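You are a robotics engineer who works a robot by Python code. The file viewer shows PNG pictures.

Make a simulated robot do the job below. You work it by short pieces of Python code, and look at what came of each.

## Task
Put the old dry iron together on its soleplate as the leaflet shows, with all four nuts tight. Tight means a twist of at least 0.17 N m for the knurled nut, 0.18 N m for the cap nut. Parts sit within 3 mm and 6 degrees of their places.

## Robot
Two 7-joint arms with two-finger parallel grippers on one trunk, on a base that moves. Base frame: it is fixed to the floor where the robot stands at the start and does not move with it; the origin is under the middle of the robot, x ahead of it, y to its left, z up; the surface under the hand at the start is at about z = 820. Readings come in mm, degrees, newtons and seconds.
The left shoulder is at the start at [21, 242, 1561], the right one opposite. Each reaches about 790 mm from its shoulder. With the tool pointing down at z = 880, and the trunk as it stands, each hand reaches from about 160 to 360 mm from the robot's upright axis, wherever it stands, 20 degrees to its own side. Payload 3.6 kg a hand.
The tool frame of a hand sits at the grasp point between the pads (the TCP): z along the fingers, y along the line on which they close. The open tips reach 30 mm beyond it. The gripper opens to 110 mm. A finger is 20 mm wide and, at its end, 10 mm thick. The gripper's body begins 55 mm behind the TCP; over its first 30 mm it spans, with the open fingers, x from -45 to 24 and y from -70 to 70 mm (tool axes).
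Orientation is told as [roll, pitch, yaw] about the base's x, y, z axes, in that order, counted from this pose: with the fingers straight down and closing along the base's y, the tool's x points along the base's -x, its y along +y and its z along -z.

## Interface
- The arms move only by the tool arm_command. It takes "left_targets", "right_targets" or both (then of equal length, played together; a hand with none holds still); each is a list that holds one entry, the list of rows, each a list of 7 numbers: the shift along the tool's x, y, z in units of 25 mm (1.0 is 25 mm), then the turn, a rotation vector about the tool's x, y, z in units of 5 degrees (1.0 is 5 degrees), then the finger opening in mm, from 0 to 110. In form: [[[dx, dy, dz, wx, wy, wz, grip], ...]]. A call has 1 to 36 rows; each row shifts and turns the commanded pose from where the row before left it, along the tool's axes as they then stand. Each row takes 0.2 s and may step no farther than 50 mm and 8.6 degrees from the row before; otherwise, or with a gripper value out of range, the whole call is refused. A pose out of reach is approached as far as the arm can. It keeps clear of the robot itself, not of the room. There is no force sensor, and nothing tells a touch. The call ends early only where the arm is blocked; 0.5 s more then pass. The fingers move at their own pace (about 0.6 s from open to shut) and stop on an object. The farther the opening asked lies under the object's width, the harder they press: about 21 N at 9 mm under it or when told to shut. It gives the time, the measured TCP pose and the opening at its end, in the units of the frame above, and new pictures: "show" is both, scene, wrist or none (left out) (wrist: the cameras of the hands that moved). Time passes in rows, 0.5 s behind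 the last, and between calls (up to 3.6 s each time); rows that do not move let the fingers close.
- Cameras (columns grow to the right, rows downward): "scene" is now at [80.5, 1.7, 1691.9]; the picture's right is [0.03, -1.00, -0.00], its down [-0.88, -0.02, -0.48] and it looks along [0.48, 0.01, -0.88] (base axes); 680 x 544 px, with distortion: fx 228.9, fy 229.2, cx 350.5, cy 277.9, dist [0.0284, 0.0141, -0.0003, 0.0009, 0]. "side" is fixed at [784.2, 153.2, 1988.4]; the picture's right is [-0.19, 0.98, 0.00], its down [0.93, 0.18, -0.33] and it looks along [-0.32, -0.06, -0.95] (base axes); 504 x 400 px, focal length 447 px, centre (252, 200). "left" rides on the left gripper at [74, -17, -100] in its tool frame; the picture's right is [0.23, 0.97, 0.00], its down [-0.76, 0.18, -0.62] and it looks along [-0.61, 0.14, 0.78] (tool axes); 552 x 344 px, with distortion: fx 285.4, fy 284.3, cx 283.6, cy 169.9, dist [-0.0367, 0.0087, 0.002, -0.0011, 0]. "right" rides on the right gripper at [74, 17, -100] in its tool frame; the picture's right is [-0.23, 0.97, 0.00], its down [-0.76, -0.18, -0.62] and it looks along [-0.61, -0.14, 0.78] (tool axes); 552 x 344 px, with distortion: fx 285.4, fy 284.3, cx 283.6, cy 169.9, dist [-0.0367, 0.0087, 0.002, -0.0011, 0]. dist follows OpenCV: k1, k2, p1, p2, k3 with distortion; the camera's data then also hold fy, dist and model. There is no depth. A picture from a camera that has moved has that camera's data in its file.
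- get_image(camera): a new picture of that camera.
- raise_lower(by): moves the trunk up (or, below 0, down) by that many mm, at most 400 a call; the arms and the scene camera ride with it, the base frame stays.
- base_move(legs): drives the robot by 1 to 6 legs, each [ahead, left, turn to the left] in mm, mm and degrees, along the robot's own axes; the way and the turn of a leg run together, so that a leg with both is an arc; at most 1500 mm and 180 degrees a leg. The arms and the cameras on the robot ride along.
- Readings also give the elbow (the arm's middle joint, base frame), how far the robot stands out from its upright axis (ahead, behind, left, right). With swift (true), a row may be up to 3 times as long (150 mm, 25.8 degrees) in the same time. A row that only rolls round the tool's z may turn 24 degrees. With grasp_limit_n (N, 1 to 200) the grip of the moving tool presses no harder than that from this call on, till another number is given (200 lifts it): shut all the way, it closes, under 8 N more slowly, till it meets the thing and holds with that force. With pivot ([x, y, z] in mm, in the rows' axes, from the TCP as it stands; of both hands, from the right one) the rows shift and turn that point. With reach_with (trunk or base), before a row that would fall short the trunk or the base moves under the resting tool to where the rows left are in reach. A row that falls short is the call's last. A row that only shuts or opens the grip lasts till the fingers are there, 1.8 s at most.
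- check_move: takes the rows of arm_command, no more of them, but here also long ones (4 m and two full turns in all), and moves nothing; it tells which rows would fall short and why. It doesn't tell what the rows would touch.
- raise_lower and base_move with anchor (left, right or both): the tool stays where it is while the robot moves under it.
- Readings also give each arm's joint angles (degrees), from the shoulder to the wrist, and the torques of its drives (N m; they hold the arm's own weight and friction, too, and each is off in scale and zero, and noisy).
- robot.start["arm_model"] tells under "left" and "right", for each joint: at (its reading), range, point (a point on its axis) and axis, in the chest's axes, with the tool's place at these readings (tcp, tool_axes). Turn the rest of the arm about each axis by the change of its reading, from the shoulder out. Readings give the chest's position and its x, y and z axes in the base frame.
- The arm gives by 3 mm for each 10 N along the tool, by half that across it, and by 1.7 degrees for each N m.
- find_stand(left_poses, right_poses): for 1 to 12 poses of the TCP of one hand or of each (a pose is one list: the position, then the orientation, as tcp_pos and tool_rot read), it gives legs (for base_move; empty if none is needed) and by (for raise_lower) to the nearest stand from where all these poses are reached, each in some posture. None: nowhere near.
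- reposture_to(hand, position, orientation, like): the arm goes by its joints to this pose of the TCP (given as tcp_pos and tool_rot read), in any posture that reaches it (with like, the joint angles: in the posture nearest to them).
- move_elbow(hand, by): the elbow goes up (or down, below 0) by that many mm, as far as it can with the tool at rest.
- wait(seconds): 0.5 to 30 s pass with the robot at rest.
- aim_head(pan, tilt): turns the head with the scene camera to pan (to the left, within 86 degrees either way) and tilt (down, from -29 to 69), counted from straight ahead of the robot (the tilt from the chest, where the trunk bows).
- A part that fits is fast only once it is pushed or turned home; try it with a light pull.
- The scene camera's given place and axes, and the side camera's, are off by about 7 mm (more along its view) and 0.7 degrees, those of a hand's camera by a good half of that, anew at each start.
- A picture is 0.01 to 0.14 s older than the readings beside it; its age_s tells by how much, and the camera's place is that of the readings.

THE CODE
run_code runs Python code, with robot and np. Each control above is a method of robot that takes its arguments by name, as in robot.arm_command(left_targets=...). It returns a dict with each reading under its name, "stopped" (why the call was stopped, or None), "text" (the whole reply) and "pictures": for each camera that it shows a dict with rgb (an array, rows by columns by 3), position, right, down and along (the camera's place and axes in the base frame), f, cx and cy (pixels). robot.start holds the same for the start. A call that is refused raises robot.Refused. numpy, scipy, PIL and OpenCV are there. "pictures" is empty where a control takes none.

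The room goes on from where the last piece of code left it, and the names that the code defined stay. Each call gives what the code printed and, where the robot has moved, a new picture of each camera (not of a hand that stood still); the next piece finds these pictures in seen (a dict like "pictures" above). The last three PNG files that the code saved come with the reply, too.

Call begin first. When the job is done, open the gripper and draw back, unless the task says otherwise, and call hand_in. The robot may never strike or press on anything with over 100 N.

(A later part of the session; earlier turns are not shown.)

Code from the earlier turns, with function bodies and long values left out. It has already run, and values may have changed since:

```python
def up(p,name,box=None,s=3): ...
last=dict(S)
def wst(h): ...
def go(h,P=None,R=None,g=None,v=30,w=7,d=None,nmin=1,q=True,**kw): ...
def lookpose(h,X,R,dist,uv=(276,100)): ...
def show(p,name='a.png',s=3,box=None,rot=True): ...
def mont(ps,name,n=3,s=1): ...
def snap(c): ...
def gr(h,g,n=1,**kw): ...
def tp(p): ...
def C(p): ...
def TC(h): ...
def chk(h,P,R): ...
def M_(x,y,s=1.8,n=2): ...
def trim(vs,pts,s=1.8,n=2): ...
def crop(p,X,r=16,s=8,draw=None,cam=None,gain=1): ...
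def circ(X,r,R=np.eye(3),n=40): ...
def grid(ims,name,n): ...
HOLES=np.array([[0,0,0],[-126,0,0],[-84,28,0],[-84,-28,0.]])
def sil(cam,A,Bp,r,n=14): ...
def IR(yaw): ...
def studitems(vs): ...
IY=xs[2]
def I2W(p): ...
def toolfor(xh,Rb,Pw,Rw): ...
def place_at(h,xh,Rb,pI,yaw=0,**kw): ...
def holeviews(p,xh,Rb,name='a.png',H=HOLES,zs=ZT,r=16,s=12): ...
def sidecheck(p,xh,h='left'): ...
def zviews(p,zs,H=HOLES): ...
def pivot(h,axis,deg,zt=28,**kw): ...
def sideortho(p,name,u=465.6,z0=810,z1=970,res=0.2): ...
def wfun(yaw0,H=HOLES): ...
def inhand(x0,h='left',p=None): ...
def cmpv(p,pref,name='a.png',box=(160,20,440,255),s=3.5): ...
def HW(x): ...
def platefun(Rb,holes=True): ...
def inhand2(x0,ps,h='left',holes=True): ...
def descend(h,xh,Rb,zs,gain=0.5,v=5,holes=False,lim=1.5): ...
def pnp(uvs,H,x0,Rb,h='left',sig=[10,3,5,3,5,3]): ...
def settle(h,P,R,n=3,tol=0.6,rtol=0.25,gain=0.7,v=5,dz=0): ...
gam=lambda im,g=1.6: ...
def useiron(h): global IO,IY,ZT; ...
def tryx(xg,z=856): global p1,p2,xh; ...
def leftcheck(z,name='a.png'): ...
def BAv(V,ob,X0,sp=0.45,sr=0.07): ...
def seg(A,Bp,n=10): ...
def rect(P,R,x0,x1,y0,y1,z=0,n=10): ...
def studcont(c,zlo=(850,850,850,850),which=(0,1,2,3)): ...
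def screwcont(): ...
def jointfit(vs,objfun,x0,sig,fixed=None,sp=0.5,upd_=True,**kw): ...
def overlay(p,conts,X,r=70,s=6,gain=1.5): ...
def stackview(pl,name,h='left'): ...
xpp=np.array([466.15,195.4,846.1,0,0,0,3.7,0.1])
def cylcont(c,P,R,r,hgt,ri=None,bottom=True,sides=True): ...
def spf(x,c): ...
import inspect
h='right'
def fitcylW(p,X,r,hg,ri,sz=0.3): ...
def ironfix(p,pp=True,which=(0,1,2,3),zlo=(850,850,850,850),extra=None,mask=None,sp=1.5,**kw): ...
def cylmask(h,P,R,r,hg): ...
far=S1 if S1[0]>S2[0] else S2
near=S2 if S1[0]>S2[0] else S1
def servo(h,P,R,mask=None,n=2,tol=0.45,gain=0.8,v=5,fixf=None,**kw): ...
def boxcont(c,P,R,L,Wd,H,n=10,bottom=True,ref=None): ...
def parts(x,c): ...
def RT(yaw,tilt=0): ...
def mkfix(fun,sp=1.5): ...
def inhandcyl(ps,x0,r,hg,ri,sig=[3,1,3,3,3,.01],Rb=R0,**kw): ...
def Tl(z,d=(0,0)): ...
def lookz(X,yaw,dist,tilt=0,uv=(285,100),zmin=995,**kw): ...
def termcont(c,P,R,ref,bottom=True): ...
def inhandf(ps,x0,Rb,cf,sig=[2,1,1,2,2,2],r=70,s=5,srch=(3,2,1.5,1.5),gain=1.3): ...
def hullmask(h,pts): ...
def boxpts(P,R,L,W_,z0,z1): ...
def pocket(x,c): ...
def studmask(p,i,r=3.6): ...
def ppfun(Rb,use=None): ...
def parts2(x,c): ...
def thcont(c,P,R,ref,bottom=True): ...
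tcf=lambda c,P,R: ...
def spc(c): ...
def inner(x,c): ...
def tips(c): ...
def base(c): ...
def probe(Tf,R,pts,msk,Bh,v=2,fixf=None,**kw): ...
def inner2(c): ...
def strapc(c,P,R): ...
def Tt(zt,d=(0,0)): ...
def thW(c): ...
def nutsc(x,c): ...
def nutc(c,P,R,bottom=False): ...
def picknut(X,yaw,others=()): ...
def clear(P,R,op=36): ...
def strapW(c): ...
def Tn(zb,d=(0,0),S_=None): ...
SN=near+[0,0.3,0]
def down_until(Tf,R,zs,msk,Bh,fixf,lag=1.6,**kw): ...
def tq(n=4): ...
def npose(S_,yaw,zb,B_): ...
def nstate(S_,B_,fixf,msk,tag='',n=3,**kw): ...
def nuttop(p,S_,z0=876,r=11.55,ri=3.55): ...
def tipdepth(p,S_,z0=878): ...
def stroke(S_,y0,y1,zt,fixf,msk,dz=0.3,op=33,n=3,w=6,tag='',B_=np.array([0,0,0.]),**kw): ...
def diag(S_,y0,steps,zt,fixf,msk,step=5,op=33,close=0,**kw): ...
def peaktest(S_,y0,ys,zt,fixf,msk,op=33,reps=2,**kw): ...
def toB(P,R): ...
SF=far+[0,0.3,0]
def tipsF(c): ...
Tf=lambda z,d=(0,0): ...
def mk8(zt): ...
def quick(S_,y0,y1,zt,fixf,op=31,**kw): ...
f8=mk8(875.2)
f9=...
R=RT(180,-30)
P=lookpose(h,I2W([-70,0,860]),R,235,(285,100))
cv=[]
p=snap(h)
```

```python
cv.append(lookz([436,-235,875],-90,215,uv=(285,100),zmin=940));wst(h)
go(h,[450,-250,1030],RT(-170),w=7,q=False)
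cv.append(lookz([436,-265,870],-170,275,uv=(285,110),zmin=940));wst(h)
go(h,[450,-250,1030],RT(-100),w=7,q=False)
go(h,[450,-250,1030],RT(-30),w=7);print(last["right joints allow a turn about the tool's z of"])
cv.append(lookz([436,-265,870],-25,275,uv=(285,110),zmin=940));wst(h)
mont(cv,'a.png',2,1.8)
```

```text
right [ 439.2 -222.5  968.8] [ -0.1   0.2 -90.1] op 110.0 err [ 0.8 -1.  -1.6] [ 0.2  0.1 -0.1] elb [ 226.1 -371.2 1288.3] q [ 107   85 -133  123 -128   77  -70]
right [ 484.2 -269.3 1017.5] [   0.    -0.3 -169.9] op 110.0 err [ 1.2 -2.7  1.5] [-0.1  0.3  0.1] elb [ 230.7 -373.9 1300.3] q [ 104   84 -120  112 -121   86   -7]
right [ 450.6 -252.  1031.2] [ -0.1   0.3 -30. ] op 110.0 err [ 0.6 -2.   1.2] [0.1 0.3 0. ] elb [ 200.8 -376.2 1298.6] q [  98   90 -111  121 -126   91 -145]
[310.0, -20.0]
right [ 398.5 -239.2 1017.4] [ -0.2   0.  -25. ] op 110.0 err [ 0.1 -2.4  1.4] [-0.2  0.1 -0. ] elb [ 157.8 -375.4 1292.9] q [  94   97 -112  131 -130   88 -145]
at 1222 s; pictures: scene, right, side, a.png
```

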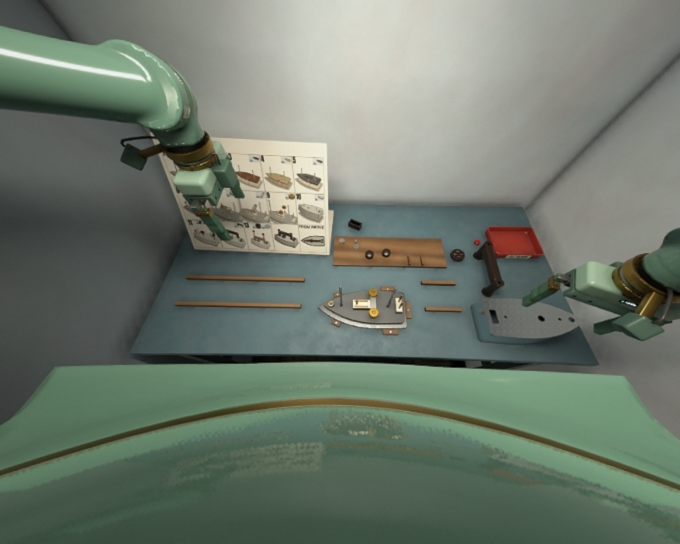

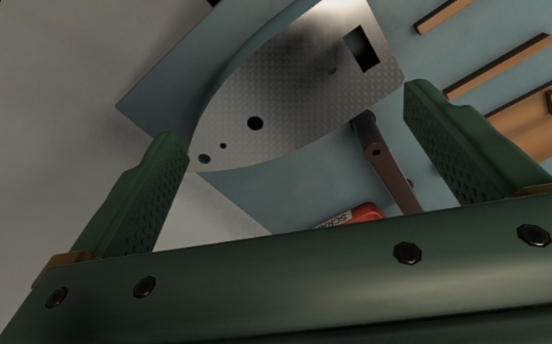

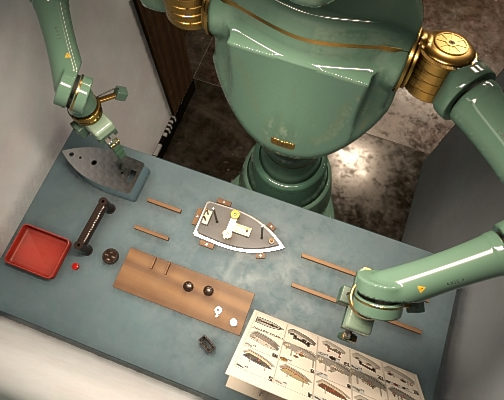

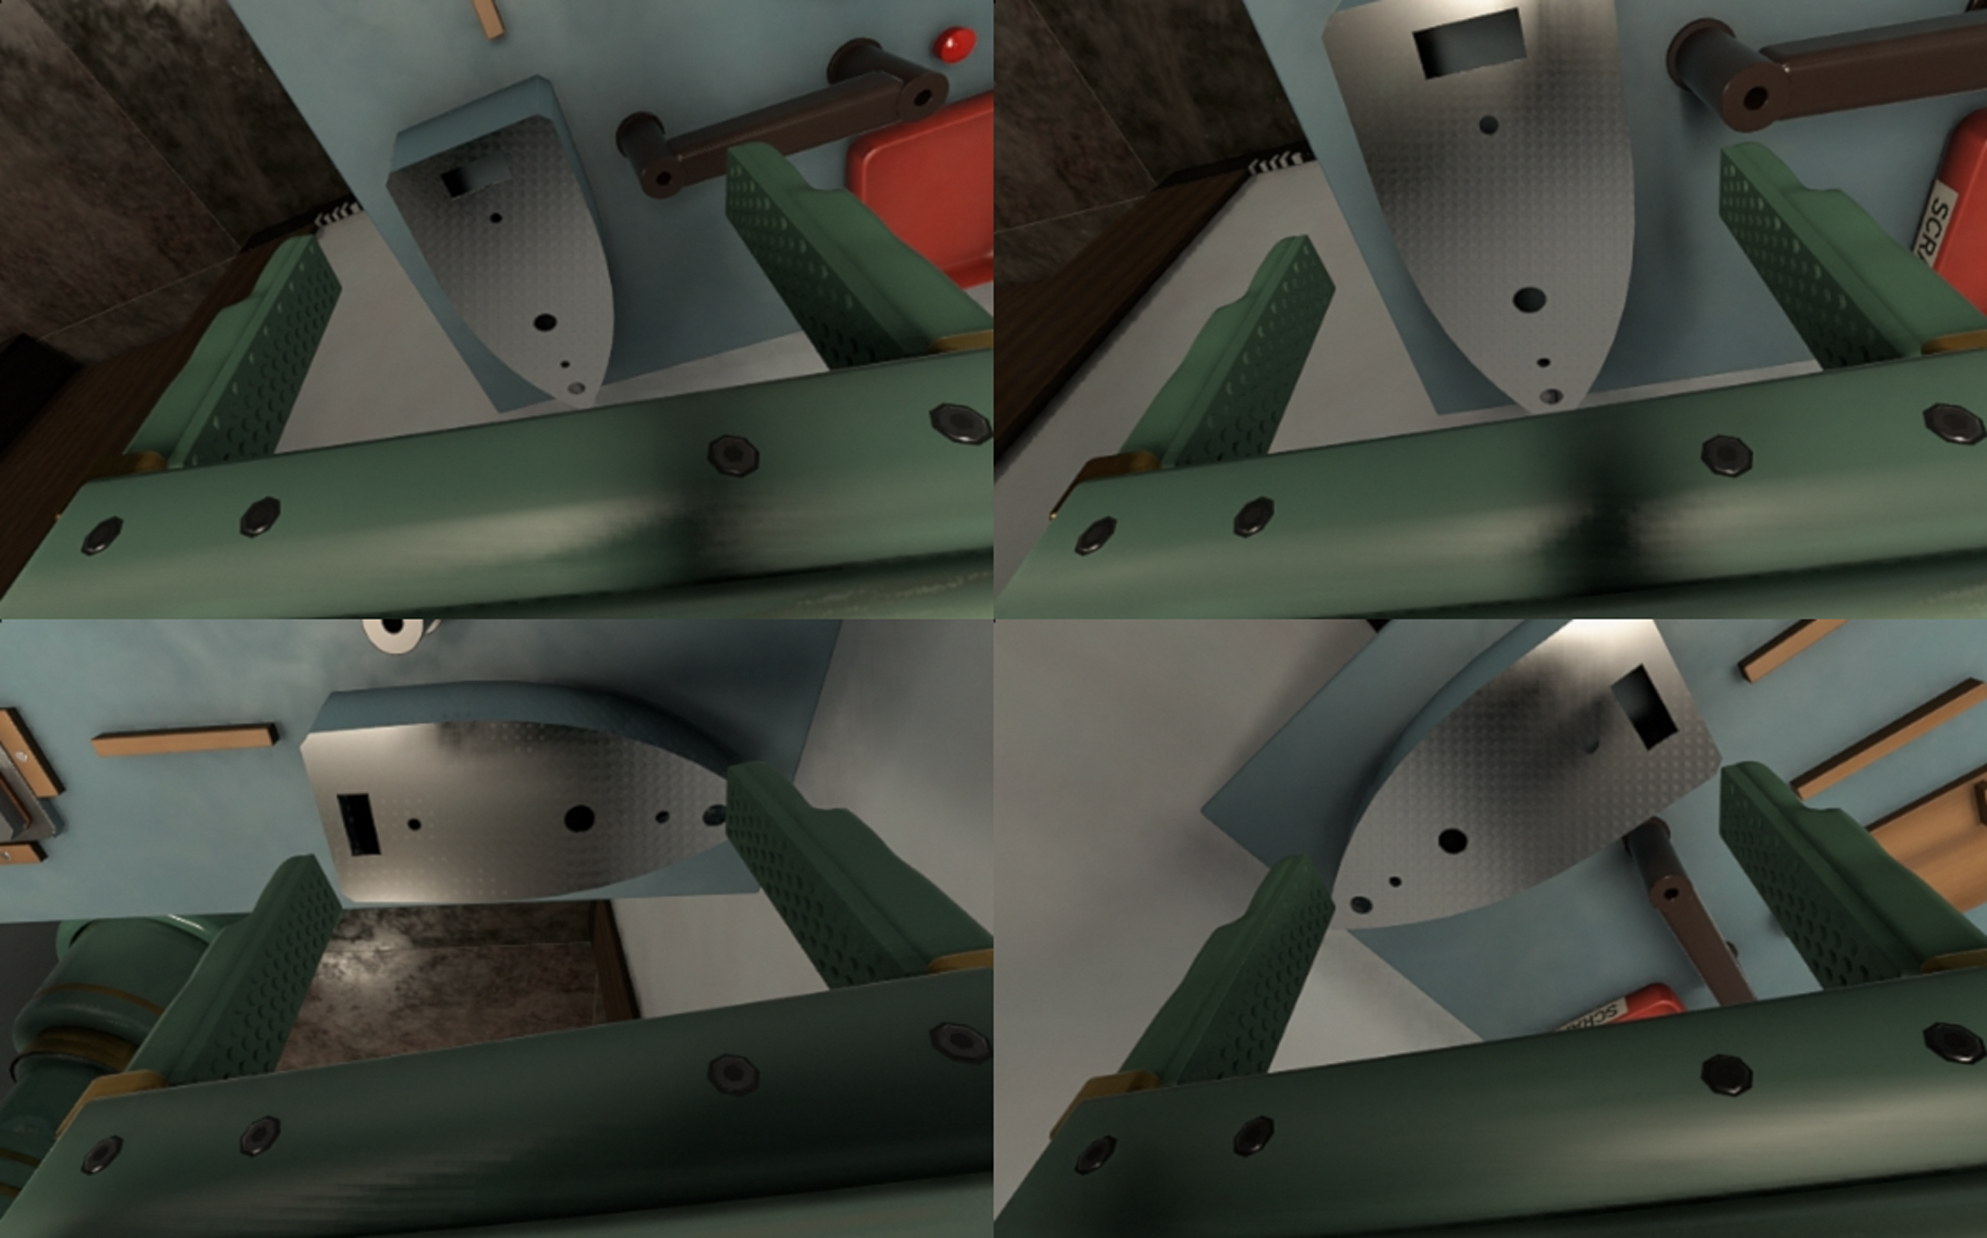

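```python
go(h,[440,-235,1030],RT(-90),w=7,q=False)
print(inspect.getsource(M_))
F={'rear':[(495.5,217.5),(1488.5,125),(414,824),(1592,744)],
'dial':[(545,322),(1529.5,299.5),(579.5,818.5),(1452.5,840.5)],
'front':[(565,364),(1543.5,362),(662.5,817),(1395.5,881.5)],
'lens':[(576,388),(1551,396.5),(715,816),(1361,905)],
's1':[(440,173),(1412,32),(352,856),(1642,664)],
's2':[(450,199),(1426,79),(381,853),(1611,685)],
's3':[(1527,56),(368,793),(1648,751)],
's4':[(1518,8),(337,794),(1678,733)],
'cb1':[(538,75),(331,692)],'cb2':[(552,83),(336,691)],'ct1':[(539,114),(310,736)],'ct2':[(555,124),(1,1)]}
for k,v in F.items():
    try:print(k,trim(cv,v))
    except Exception as e:print(k,e)
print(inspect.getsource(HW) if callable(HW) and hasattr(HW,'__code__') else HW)
print([(x,round(float(HW(x)),1)) for x in range(-170,50,10)])
```

```text
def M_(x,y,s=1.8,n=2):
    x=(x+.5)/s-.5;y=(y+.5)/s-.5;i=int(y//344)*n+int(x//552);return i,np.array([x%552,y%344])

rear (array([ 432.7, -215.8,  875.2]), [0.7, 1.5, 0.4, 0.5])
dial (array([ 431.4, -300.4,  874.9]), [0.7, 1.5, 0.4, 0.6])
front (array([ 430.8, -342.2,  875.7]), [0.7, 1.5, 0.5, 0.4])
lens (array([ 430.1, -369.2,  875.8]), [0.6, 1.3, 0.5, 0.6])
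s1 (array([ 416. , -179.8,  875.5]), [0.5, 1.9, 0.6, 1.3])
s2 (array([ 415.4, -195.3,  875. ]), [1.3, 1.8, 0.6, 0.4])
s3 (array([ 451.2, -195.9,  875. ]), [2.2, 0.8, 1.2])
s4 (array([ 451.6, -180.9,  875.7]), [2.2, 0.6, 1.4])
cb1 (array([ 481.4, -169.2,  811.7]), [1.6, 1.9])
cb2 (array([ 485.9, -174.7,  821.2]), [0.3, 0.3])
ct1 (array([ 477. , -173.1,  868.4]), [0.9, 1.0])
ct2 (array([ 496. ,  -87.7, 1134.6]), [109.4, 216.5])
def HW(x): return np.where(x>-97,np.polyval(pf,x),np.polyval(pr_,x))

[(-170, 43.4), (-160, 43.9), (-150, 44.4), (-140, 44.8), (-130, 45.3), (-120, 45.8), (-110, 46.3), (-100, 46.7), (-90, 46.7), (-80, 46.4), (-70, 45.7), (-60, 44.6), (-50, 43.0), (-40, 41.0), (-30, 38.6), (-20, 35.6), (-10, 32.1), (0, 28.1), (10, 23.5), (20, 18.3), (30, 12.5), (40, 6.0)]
at 1224 s; pictures: scene, right, side
```

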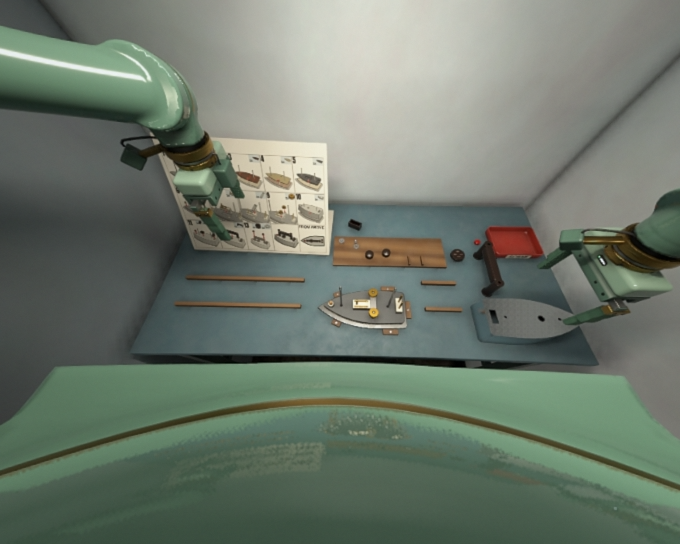

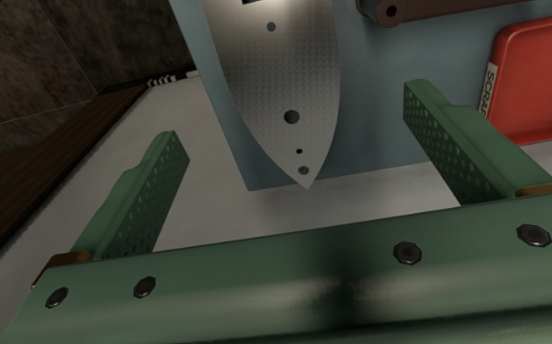

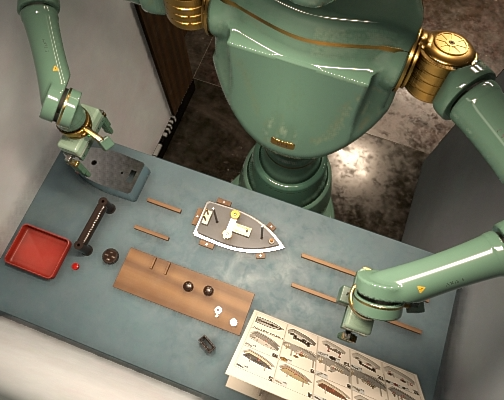

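```python
cv.append(snap(h))
xo=np.arange(-160,40,4.)
def HWc(x,m,k):return HW(x)+m[k]+m[k+1]*np.maximum(x+90,0)**2/1e4
# m: 0 r stud,1 r dial,2 x dial,3 r lens,4 x lens,5,6 slot x,7 slot half y,8,9 top,10,11 bottom,12 rear top,13 rear bottom
m0=np.array([3.6,7.5,-41.5,6,27,-162,-146.5,18, 1,0,4,0,-172,-174])
def covc(c,P,R,m,ref=None,bottom=True,H=55,top=True):
    o=[(circ(P+R@HOLES[i],m[0],R,16)[:-1],None) for i in(0,1)]
    o+=[(circ(P+R@[m[2],0,0],m[1],R,24)[:-1],None),(circ(P+R@[m[4],0,0],m[3],R,20)[:-1],None)]
    o+=rect(P,R,m[5],m[6],-m[7],m[7])
    P0,Rr=ref or (P,R);d=Rr.T@(c['position']-P0)
    if top:
        for s in(1,-1):o.append((P+np.c_[xo,s*HWc(xo,m,8),0*xo]@R.T,None))
        o.append((seg(P+R@[m[12],-38,0],P+R@[m[12],38,0],16),None))
    if bottom:
        for s in(1,-1):
            y=HW(xo);sl=np.gradient(y,xo);nrm=np.c_[-sl,s+0*sl]/np.hypot(sl,1)[:,None]
            vis=((d[:2]-np.c_[xo,s*y])*nrm).sum(1)>12
            if vis.sum()>3:xv=xo[vis];o.append((P+np.c_[xv,s*HWc(xv,m,10),0*xv-H]@R.T,None))
        if d[0]<-190:o.append((seg(P+R@[m[13],-38,-H],P+R@[m[13],38,-H],16),None))
    return o
CY=-90.86;C0=np.array([430.8,-342.1,875.3])
x=jointfit(cv,lambda x,c:covc(c,x[:3],IR(x[3]),x[4:18],(C0,IR(CY)),H=x[2]-820.3),np.r_[C0,CY,m0],np.r_[1,1,.3,1, .5,1,1,1,1,1,1,1,2,2,3,2,3,3],srch=(5,3,2,1.5),thr=3)
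xc=x[:4];mc=x[4:]
mont([overlay(p,covc(C(p),xc[:3],IR(xc[3]),mc),xc[:3]+[0,65,-10],150,3,gain=1.6) for p in cv[:4]],'a.png',2,1)
```

```text
jointfit [430.58, -342.15, 875.42, -91.04, 3.34, 7.61, -42.02, 6.29, 27.14, -161.83, -146.28, 17.74, 4.27, 1.05, 8.23, -3.17, -173.01, -176.82] views [-0.2, 0.1, -1.1, -0.5, -1.3, 0.3, 0.1, -0.3, -0.4, 0.2, 0.7, -0.0, 0.3, 0.1, -0.7]
at 1224 s; pictures: a.png
```

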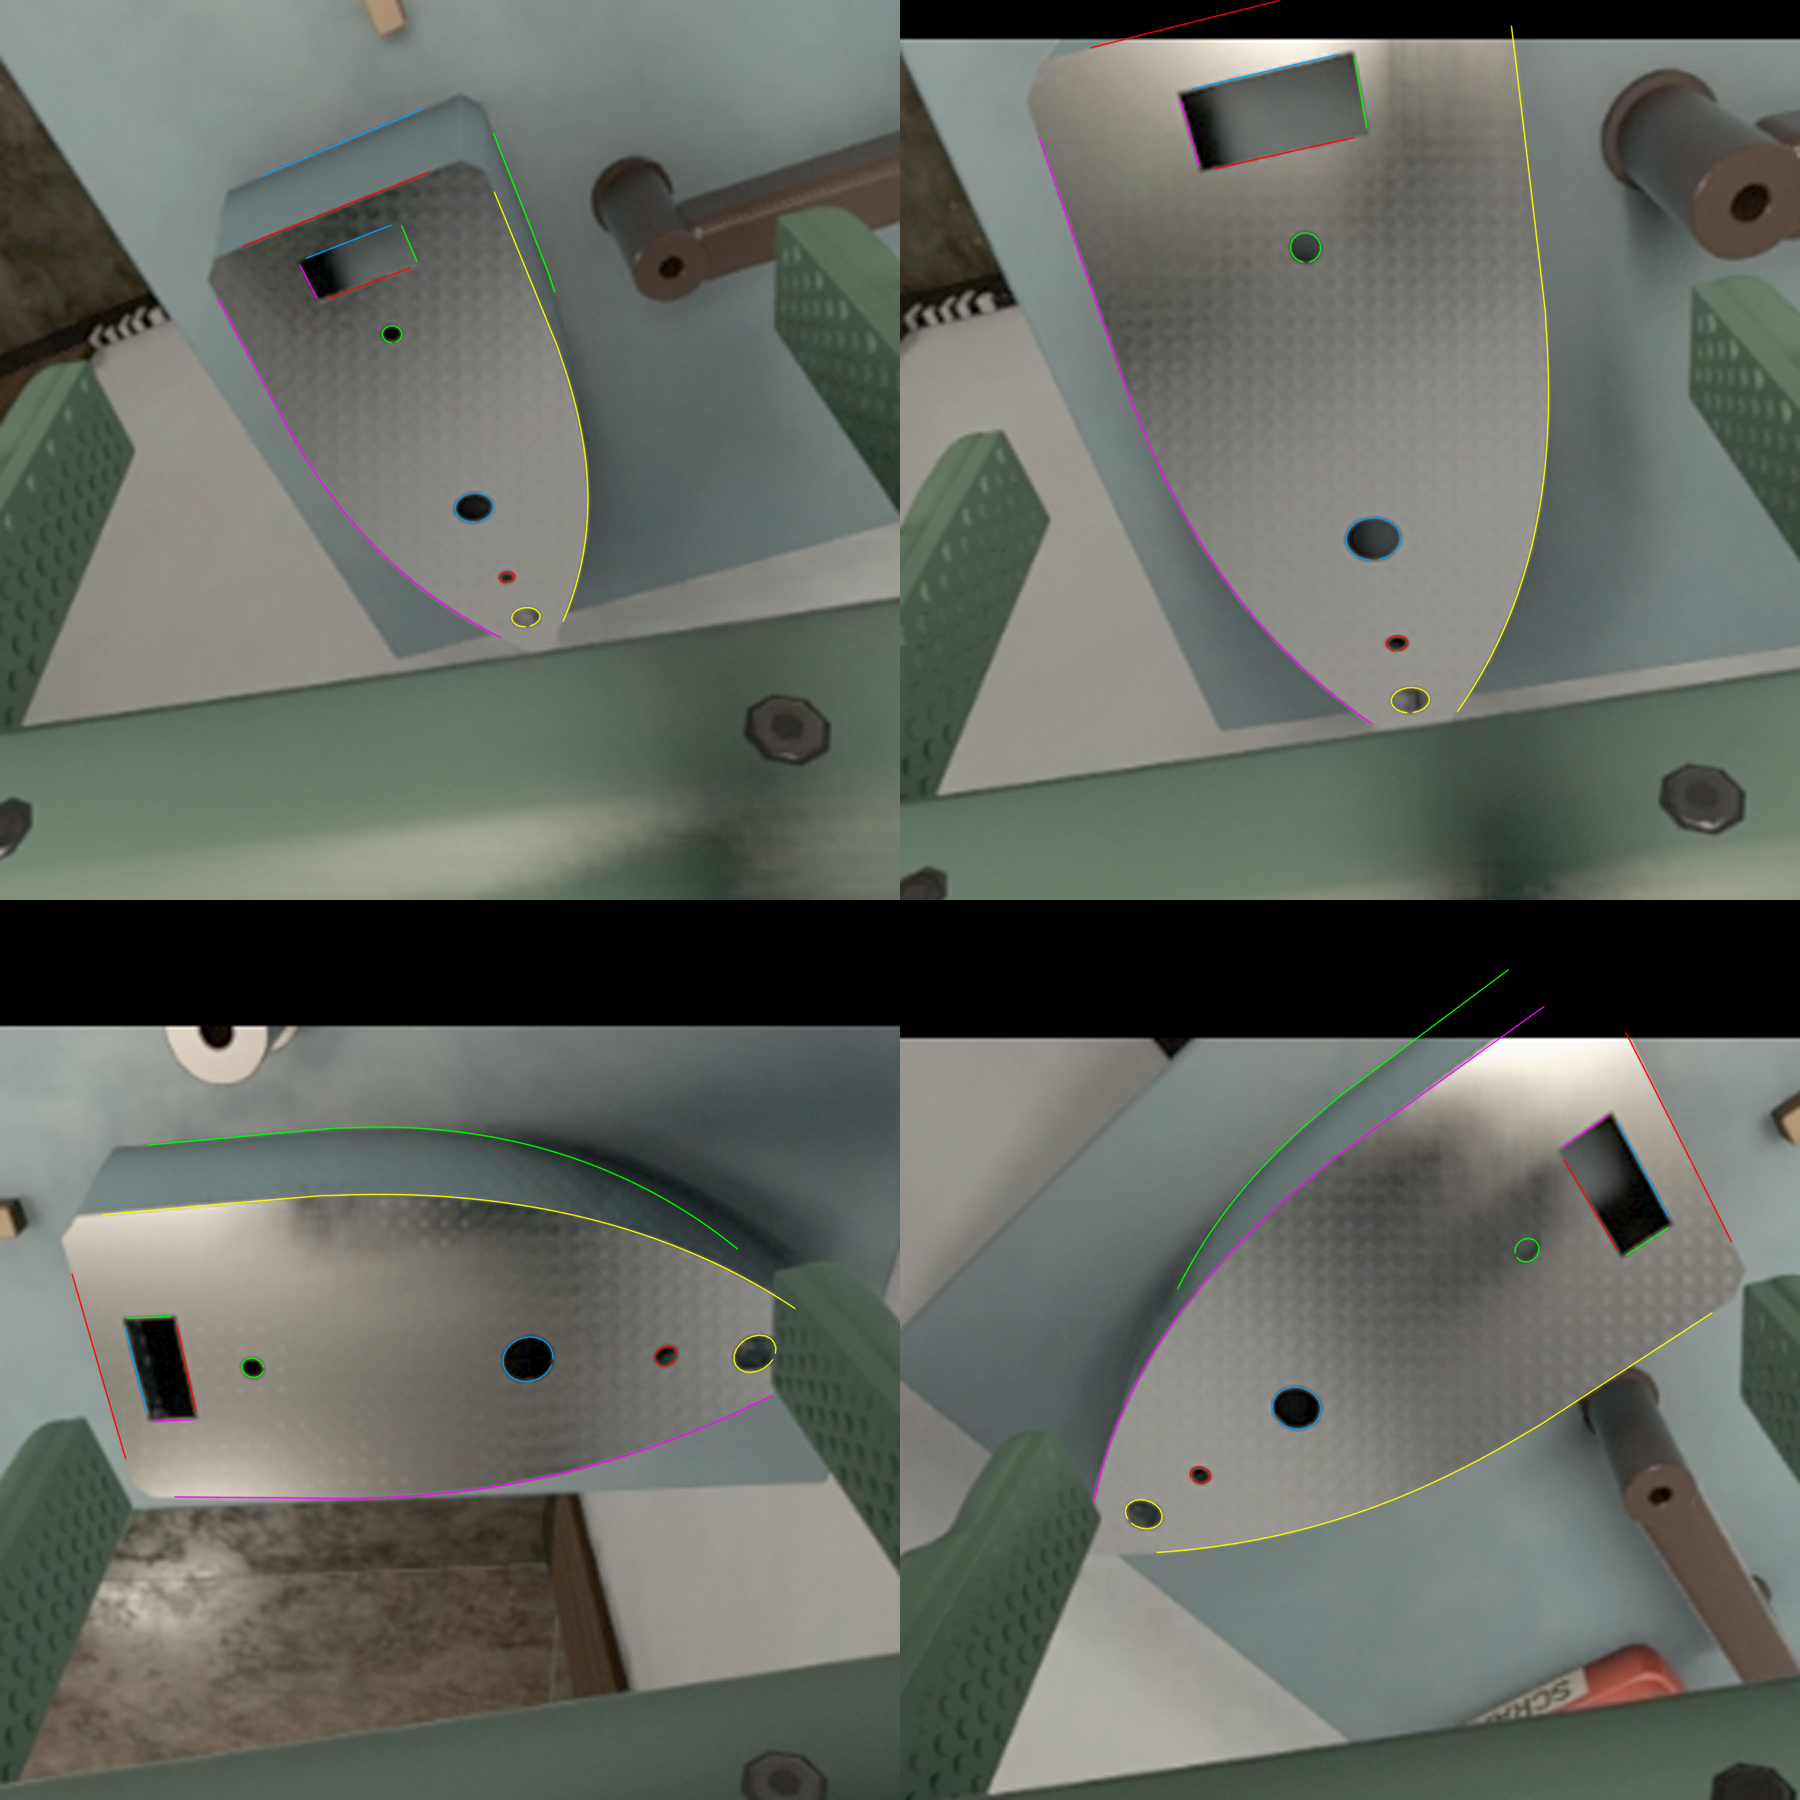

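```python
xx=np.linspace(-173,48,400);yy=np.clip(HWc(xx,mc,8),0,None)
A=np.trapezoid(2*yy,xx);cA=np.trapezoid(2*yy*xx,xx)/A
ds=np.hypot(np.diff(xx),np.diff(yy));xm=(xx[1:]+xx[:-1])/2;Lp=2*ds.sum()+2*yy[0];cL=(2*(ds*xm).sum()+2*yy[0]*-175)/Lp
print(A,cA,Lp*55,cL,(A*cA+Lp*55*cL)/(A+Lp*55))
XG=-79.
RC=IR(xc[3]);R=RT(xc[3]);Pg=xc[:3]+RC@[XG,0,0]+[0,0,14]
cfix=mkfix(lambda c:covc(c,xc[:3],RC,mc,bottom=False))
p=servo(h,Pg+[0,0,70],R,n=1,v=15,fixf=cfix,srch=(4,2,1.5,1.5),thr=3)
p=servo(h,Pg+[0,0,24],R,n=3,v=10,fixf=cfix,srch=(3,2,1.5,1.5),thr=3)
up(overlay(p,p['fx'],xc[:3]+RC@[-85,0,0],200,2.5),'a.png',None,1);wst(h)
```

```text
18353.670257116235 -77.70584636547319 30574.696021082502 -79.16550228082849 -78.61796625219928
fix [0.27, 0.31, 0.07] tool-cmd [1.55, -2.3, 1.58] [0.18, -0.02, 0.0]
fix [0.45, -0.63, -0.43] tool-cmd [-1.31, 0.09, -0.58] [-0.19, 0.18, -0.11]
fix [0.14, -0.78, -0.36] tool-cmd [-0.35, -0.08, 0.09] [-0.13, 0.14, -0.09]
right [ 431.3 -262.5  914.2] [ -0.1  -0.1 -91.3] op 110.0 err [-0.7  0.7  0.8] [-0.1  0.1 -0.3] elb [ 227.6 -371.5 1275.3] q [  79   84 -115  112 -127   65  -71]
at 1228 s; pictures: scene, right, side, a.png
```

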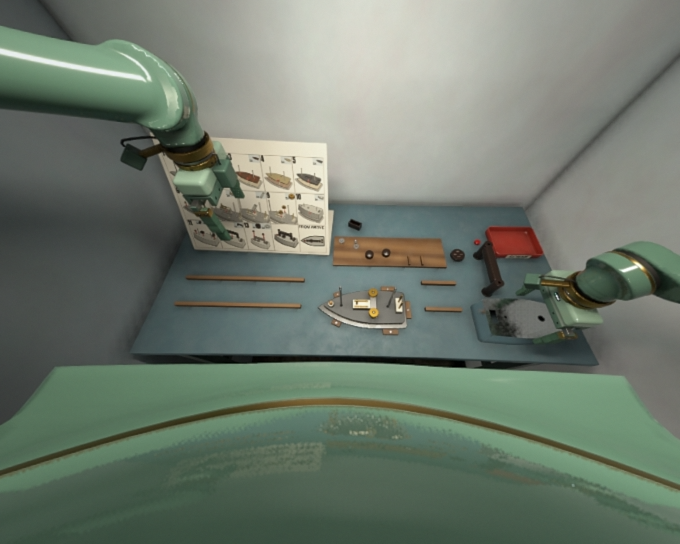

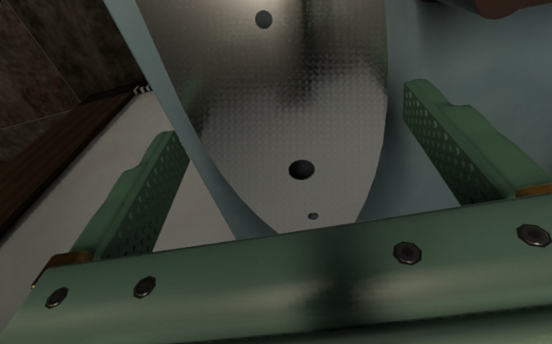

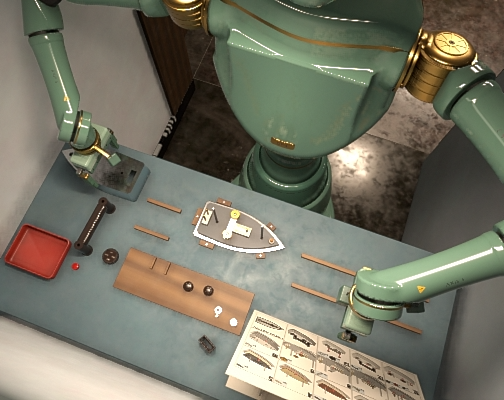

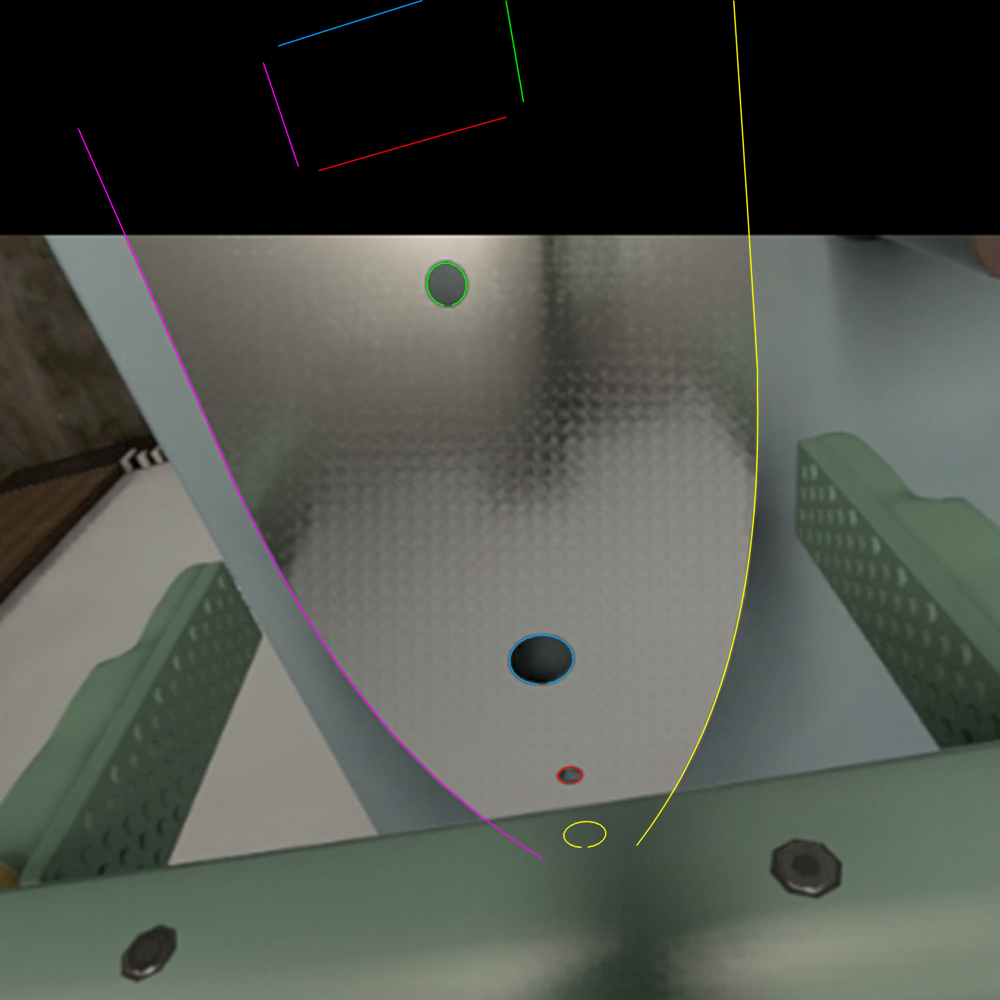

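```python
XG=-73.;Pg=xc[:3]+RC@[XG,0,0]+[0,0,12]
p=servo(h,Pg+[0,0,22],R,n=2,v=6,fixf=cfix,srch=(3,2,1.5,1.5),thr=3)
p=servo(h,Pg+[0,0,10],R,n=1,v=4,fixf=cfix,srch=(3,2,1.5,1.5),thr=3)
p=servo(h,Pg,R,n=2,v=4,fixf=cfix,srch=(3,2,1.5,1.5),thr=3)
P_,R_=tp(p);xt0=R_.T@(xc[:3]-P_);Rt=R.T@RC;print(xt0)
gr(h,0,grasp_limit_n=200);p1=snap(h)
# model about the grip point
def ccf(c,P,R):return covc(c,P-R@[XG,0,0],R,mc,bottom=False)
xg0=np.r_[xt0+Rt@[XG,0,0],0,0,0]
xh,a=inhandf([p1],xg0,Rt,ccf,sig=[2,1,1,1,2,1],r=170,s=2.5);print(last['right_joint torques'])
go(h,d=[0,0,4],v=2);go(h,d=[0,0,6],v=2);p2=snap(h)
xh,b=inhandf([p2],xh,Rt,ccf,sig=[2,1,2,1,3,1],r=170,s=2.5);print(last['right_joint torques'])
grid([a,b],'a.png',2)
```

```text
fix [-0.16, -0.7, -0.59] tool-cmd [-0.34, -0.06, 0.65] [-0.15, 0.19, -0.08]
fix [0.18, 0.65, 0.25] tool-cmd [-0.22, -0.38, 0.13] [-0.15, 0.09, -0.1]
fix [0.33, -0.99, 0.34] tool-cmd [0.1, -1.37, 0.66] [-0.16, 0.19, -0.15]
fix [-1.19, -0.49, -0.6] tool-cmd [0.44, 0.41, 0.25] [-0.17, 0.13, -0.13]
[-73.4  -0.2  12.5]
opening 102.8
edgefit [-0.14, 0.04, 12.44, -0.17, -0.06, -0.13] n 80 med 0.17 sd [0.09, 0.07, 0.08, 0.2, 0.11, 0.07]
[7.16, 2.07, 5.24, 1.55, -0.13, -0.36, -0.11]
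right [ 432.4 -269.9  890.9] [ -0.1  -0.1 -91.3] op 102.8 err [ 0.5 -0.7 -0.5] [-0.1  0.1 -0.3] elb [ 237.1 -366.  1268.3] q [  76   82 -115  109 -126   60  -70]
right [ 433.5 -268.7  897.1] [ -0.2  -0.1 -91.3] op 102.8 err [ 1.5  0.4 -0.3] [-0.1  0.2 -0.3] elb [ 233.5 -368.2 1271.7] q [  76   82 -115  110 -126   61  -71]
edgefit [-0.15, 0.09, 12.47, -0.06, -0.08, -0.15] n 80 med 0.15 sd [0.09, 0.07, 0.08, 0.2, 0.11, 0.07]
[7.62, 2.96, 5.6, 1.88, -0.02, -0.08, -0.06]
at 1233 s; pictures: scene, right, side, a.png
```

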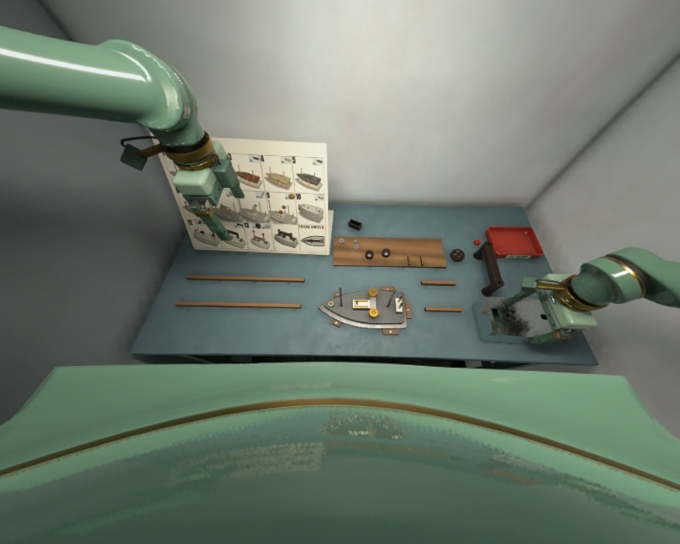

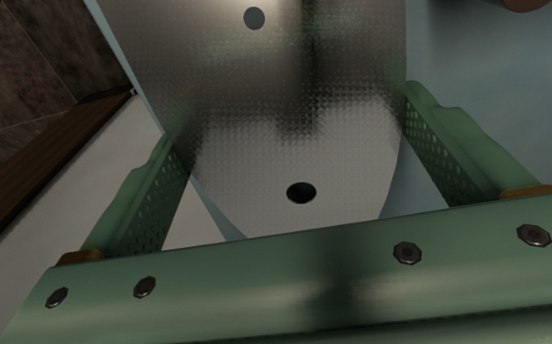

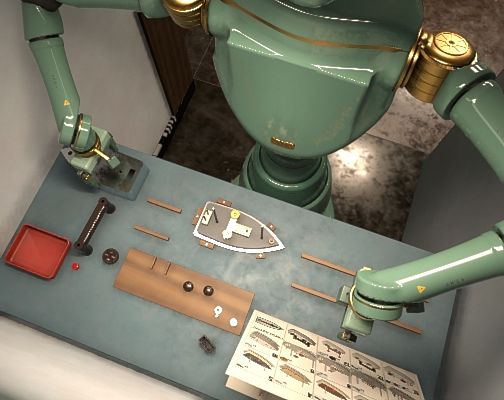

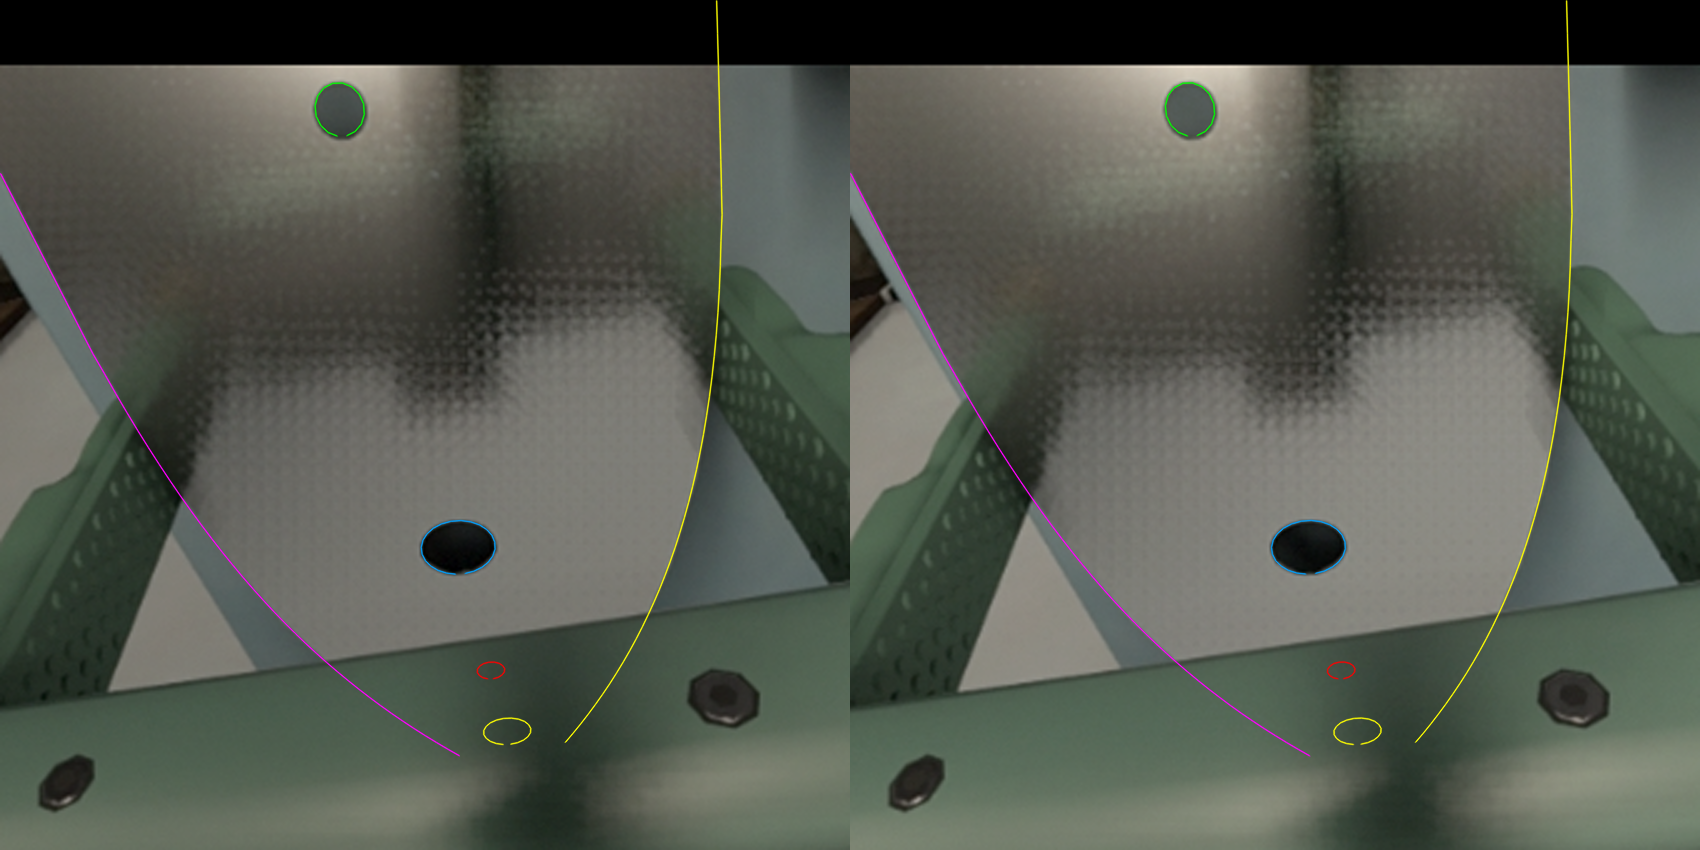

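```python
def chkhand(xh,tag=''):
    p=snap(h);x2,b=inhandf([p],xh,Rt,ccf,sig=[2,1,2,1,3,1],r=170,s=2.5,srch=(5,3,2,1.5))
    d=np.abs(x2-xh)
    if d[:3].max()>2.5 or d[3:].max()>2:up(b,'a.png',None,1);raise RuntimeError('moved in hand '+tag)
    return x2,b
go(h,d=[0,0,30],v=5,q=False);xh,b=chkhand(xh)
go(h,d=[0,0,42],v=7);xh,b=chkhand(xh)
go(h,[480,-110,970],v=10);xh,b=chkhand(xh)
go(h,[480,-110,970],RT(-180),w=4);xh,b=chkhand(xh)
go(h,[475,-110,970],RT(-270),w=4);xh,b=chkhand(xh)
up(b,'a.png',None,1)
```

```text
edgefit [-0.17, 0.08, 12.44, -0.08, -0.03, -0.18] n 80 med 0.22 sd [0.1, 0.09, 0.09, 0.22, 0.12, 0.07]
right [ 429.8 -268.7  971.1] [ -0.1  -0.1 -91.3] op 102.8 err [-2.1  0.5  1.7] [-0.1  0.1 -0.3] elb [ 196.  -376.8 1290.3] q [  82   90 -108  118 -126   77  -79]
edgefit [-0.22, 0.06, 12.42, -0.17, 0.01, -0.18] n 77 med 0.27 sd [0.12, 0.09, 0.1, 0.23, 0.13, 0.08]
right [ 479.8 -109.1  970.8] [ -0.2  -0.1 -91.3] op 102.8 err [-0.2  0.9  0.8] [-0.1  0.2 -0.3] elb [ 329.3 -330.4 1270.4] q [  84   64 -108  122 -133   83  -50]
edgefit [-0.18, 0.12, 12.55, -0.05, 0.04, -0.17] n 78 med 0.19 sd [0.08, 0.08, 0.09, 0.19, 0.12, 0.07]
right [ 480.4 -110.8  970.1] [   0.    -0.2 -179.8] op 102.8 err [ 0.4 -0.8  0.1] [-0.   0.2  0.2] elb [ 319.8 -334.7 1244.8] q [  72   65  -95  122 -137   89   34]
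edgefit [-0.21, 0.03, 12.54, 0.03, 0.22, -0.01] n 77 med 0.27 sd [0.09, 0.08, 0.1, 0.21, 0.14, 0.08]
right [ 476.1 -108.8  969.4] [ 0.2 -0.2 90.3] op 102.8 err [ 1.1  1.2 -0.6] [0.2 0.2 0.3] elb [ 305.3 -333.5 1219.8] q [  60   65  -81  123 -142   95  119]
edgefit [-0.05, 0.21, 12.54, 0.31, 0.04, -0.19] n 75 med 0.23 sd [0.08, 0.08, 0.09, 0.22, 0.12, 0.07]
at 1250 s; pictures: scene, right, side, a.png
```

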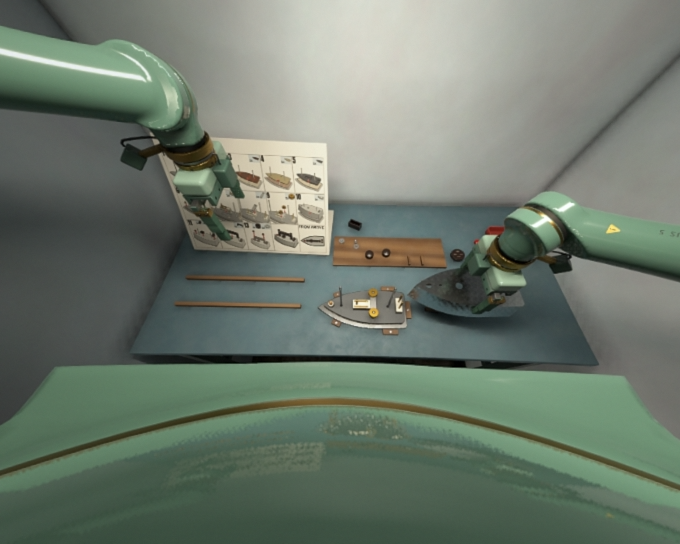

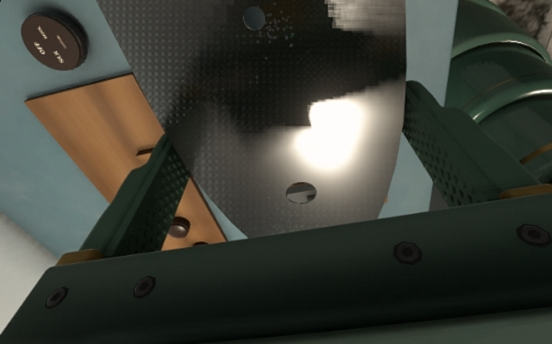

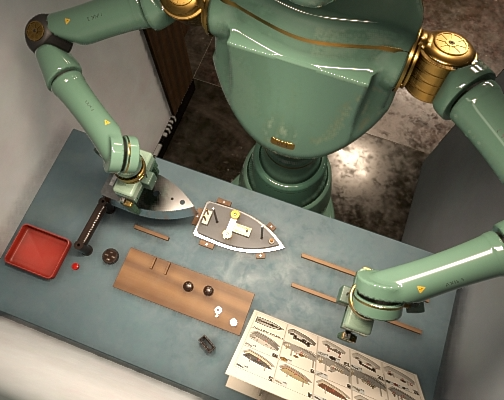

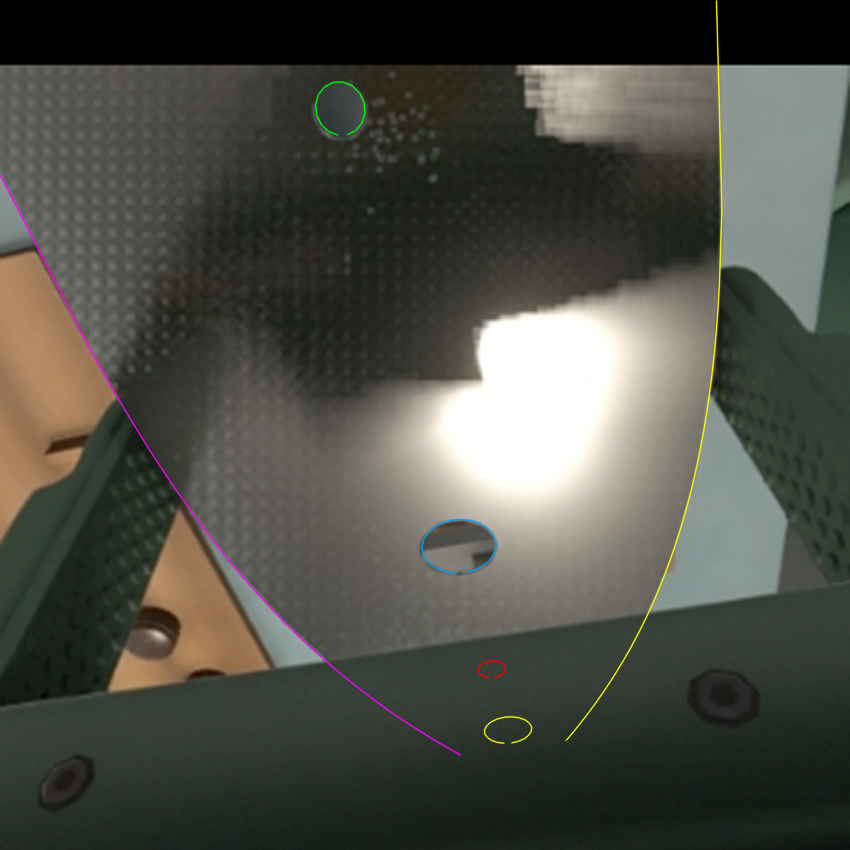

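```python
xh=np.array([-0.18,0.08,12.5,-0.05,0.02,-0.16])
Rw=IR(IY)
def Tc(zt,d=(0,0),dy=0):
    Rq=IR(IY+dy);return toolfor(xh,Rt,I2W([-126,0,zt])+[d[0],d[1],0]+Rq@[126+XG,0,0],Rq)
go(h,[470,-105,1040],v=8,q=False)
go(h,*Tc(1027),v=10);x2,b=chkhand(xh)
p=settle(h,*Tc(1027),n=2)
p=settle(h,*Tc(990),n=2,v=6)
p=settle(h,*Tc(969),n=3,v=5,tol=.5);x2,b=chkhand(xh)
B_=I2W([-126,0,958.7])
grid([b[:800,:800],crop(p,B_+[0,0,8],25,16,[circ(B_,1.85),circ(B_-[0,0,1.5],2.85)],gain=1.8)],'a.png',2)
```

```text
right [ 465.7  123.1 1041.2] [ 0.1 -0.2 89.9] op 102.8 err [-0.1  0.6  1.7] [0.2 0.1 0.5] elb [ 452.2 -165.7 1200.1] q [  73   24  -83  119 -148  120  142]
edgefit [-0.01, 0.12, 12.68, 0.08, 0.05, -0.19] n 77 med 0.16 sd [0.08, 0.08, 0.09, 0.22, 0.12, 0.07]
 settle [-0.01, 1.35, 1.67] [0.25, 0.11, 0.49]
 settle [-1.07, 1.17, -0.52] [-0.31, -0.31, 0.07]
 settle [-0.78, 1.5, -0.2] [-0.25, -0.29, 0.1]
 settle [-0.34, 0.2, -0.36] [0.19, 0.25, -0.01]
 settle [-1.17, 0.38, -0.81] [0.2, 0.29, 0.05]
 settle [1.73, -0.35, 0.72] [-0.23, -0.16, 0.02]
 settle [-0.68, -0.03, -0.32] [0.24, -0.13, 0.07]
edgefit [0.03, 0.02, 12.21, 0.14, 0.71, -0.39] n 73 med 0.23 sd [0.08, 0.07, 0.1, 0.21, 0.13, 0.07]
at 1263 s; pictures: scene, right, side, a.png
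```

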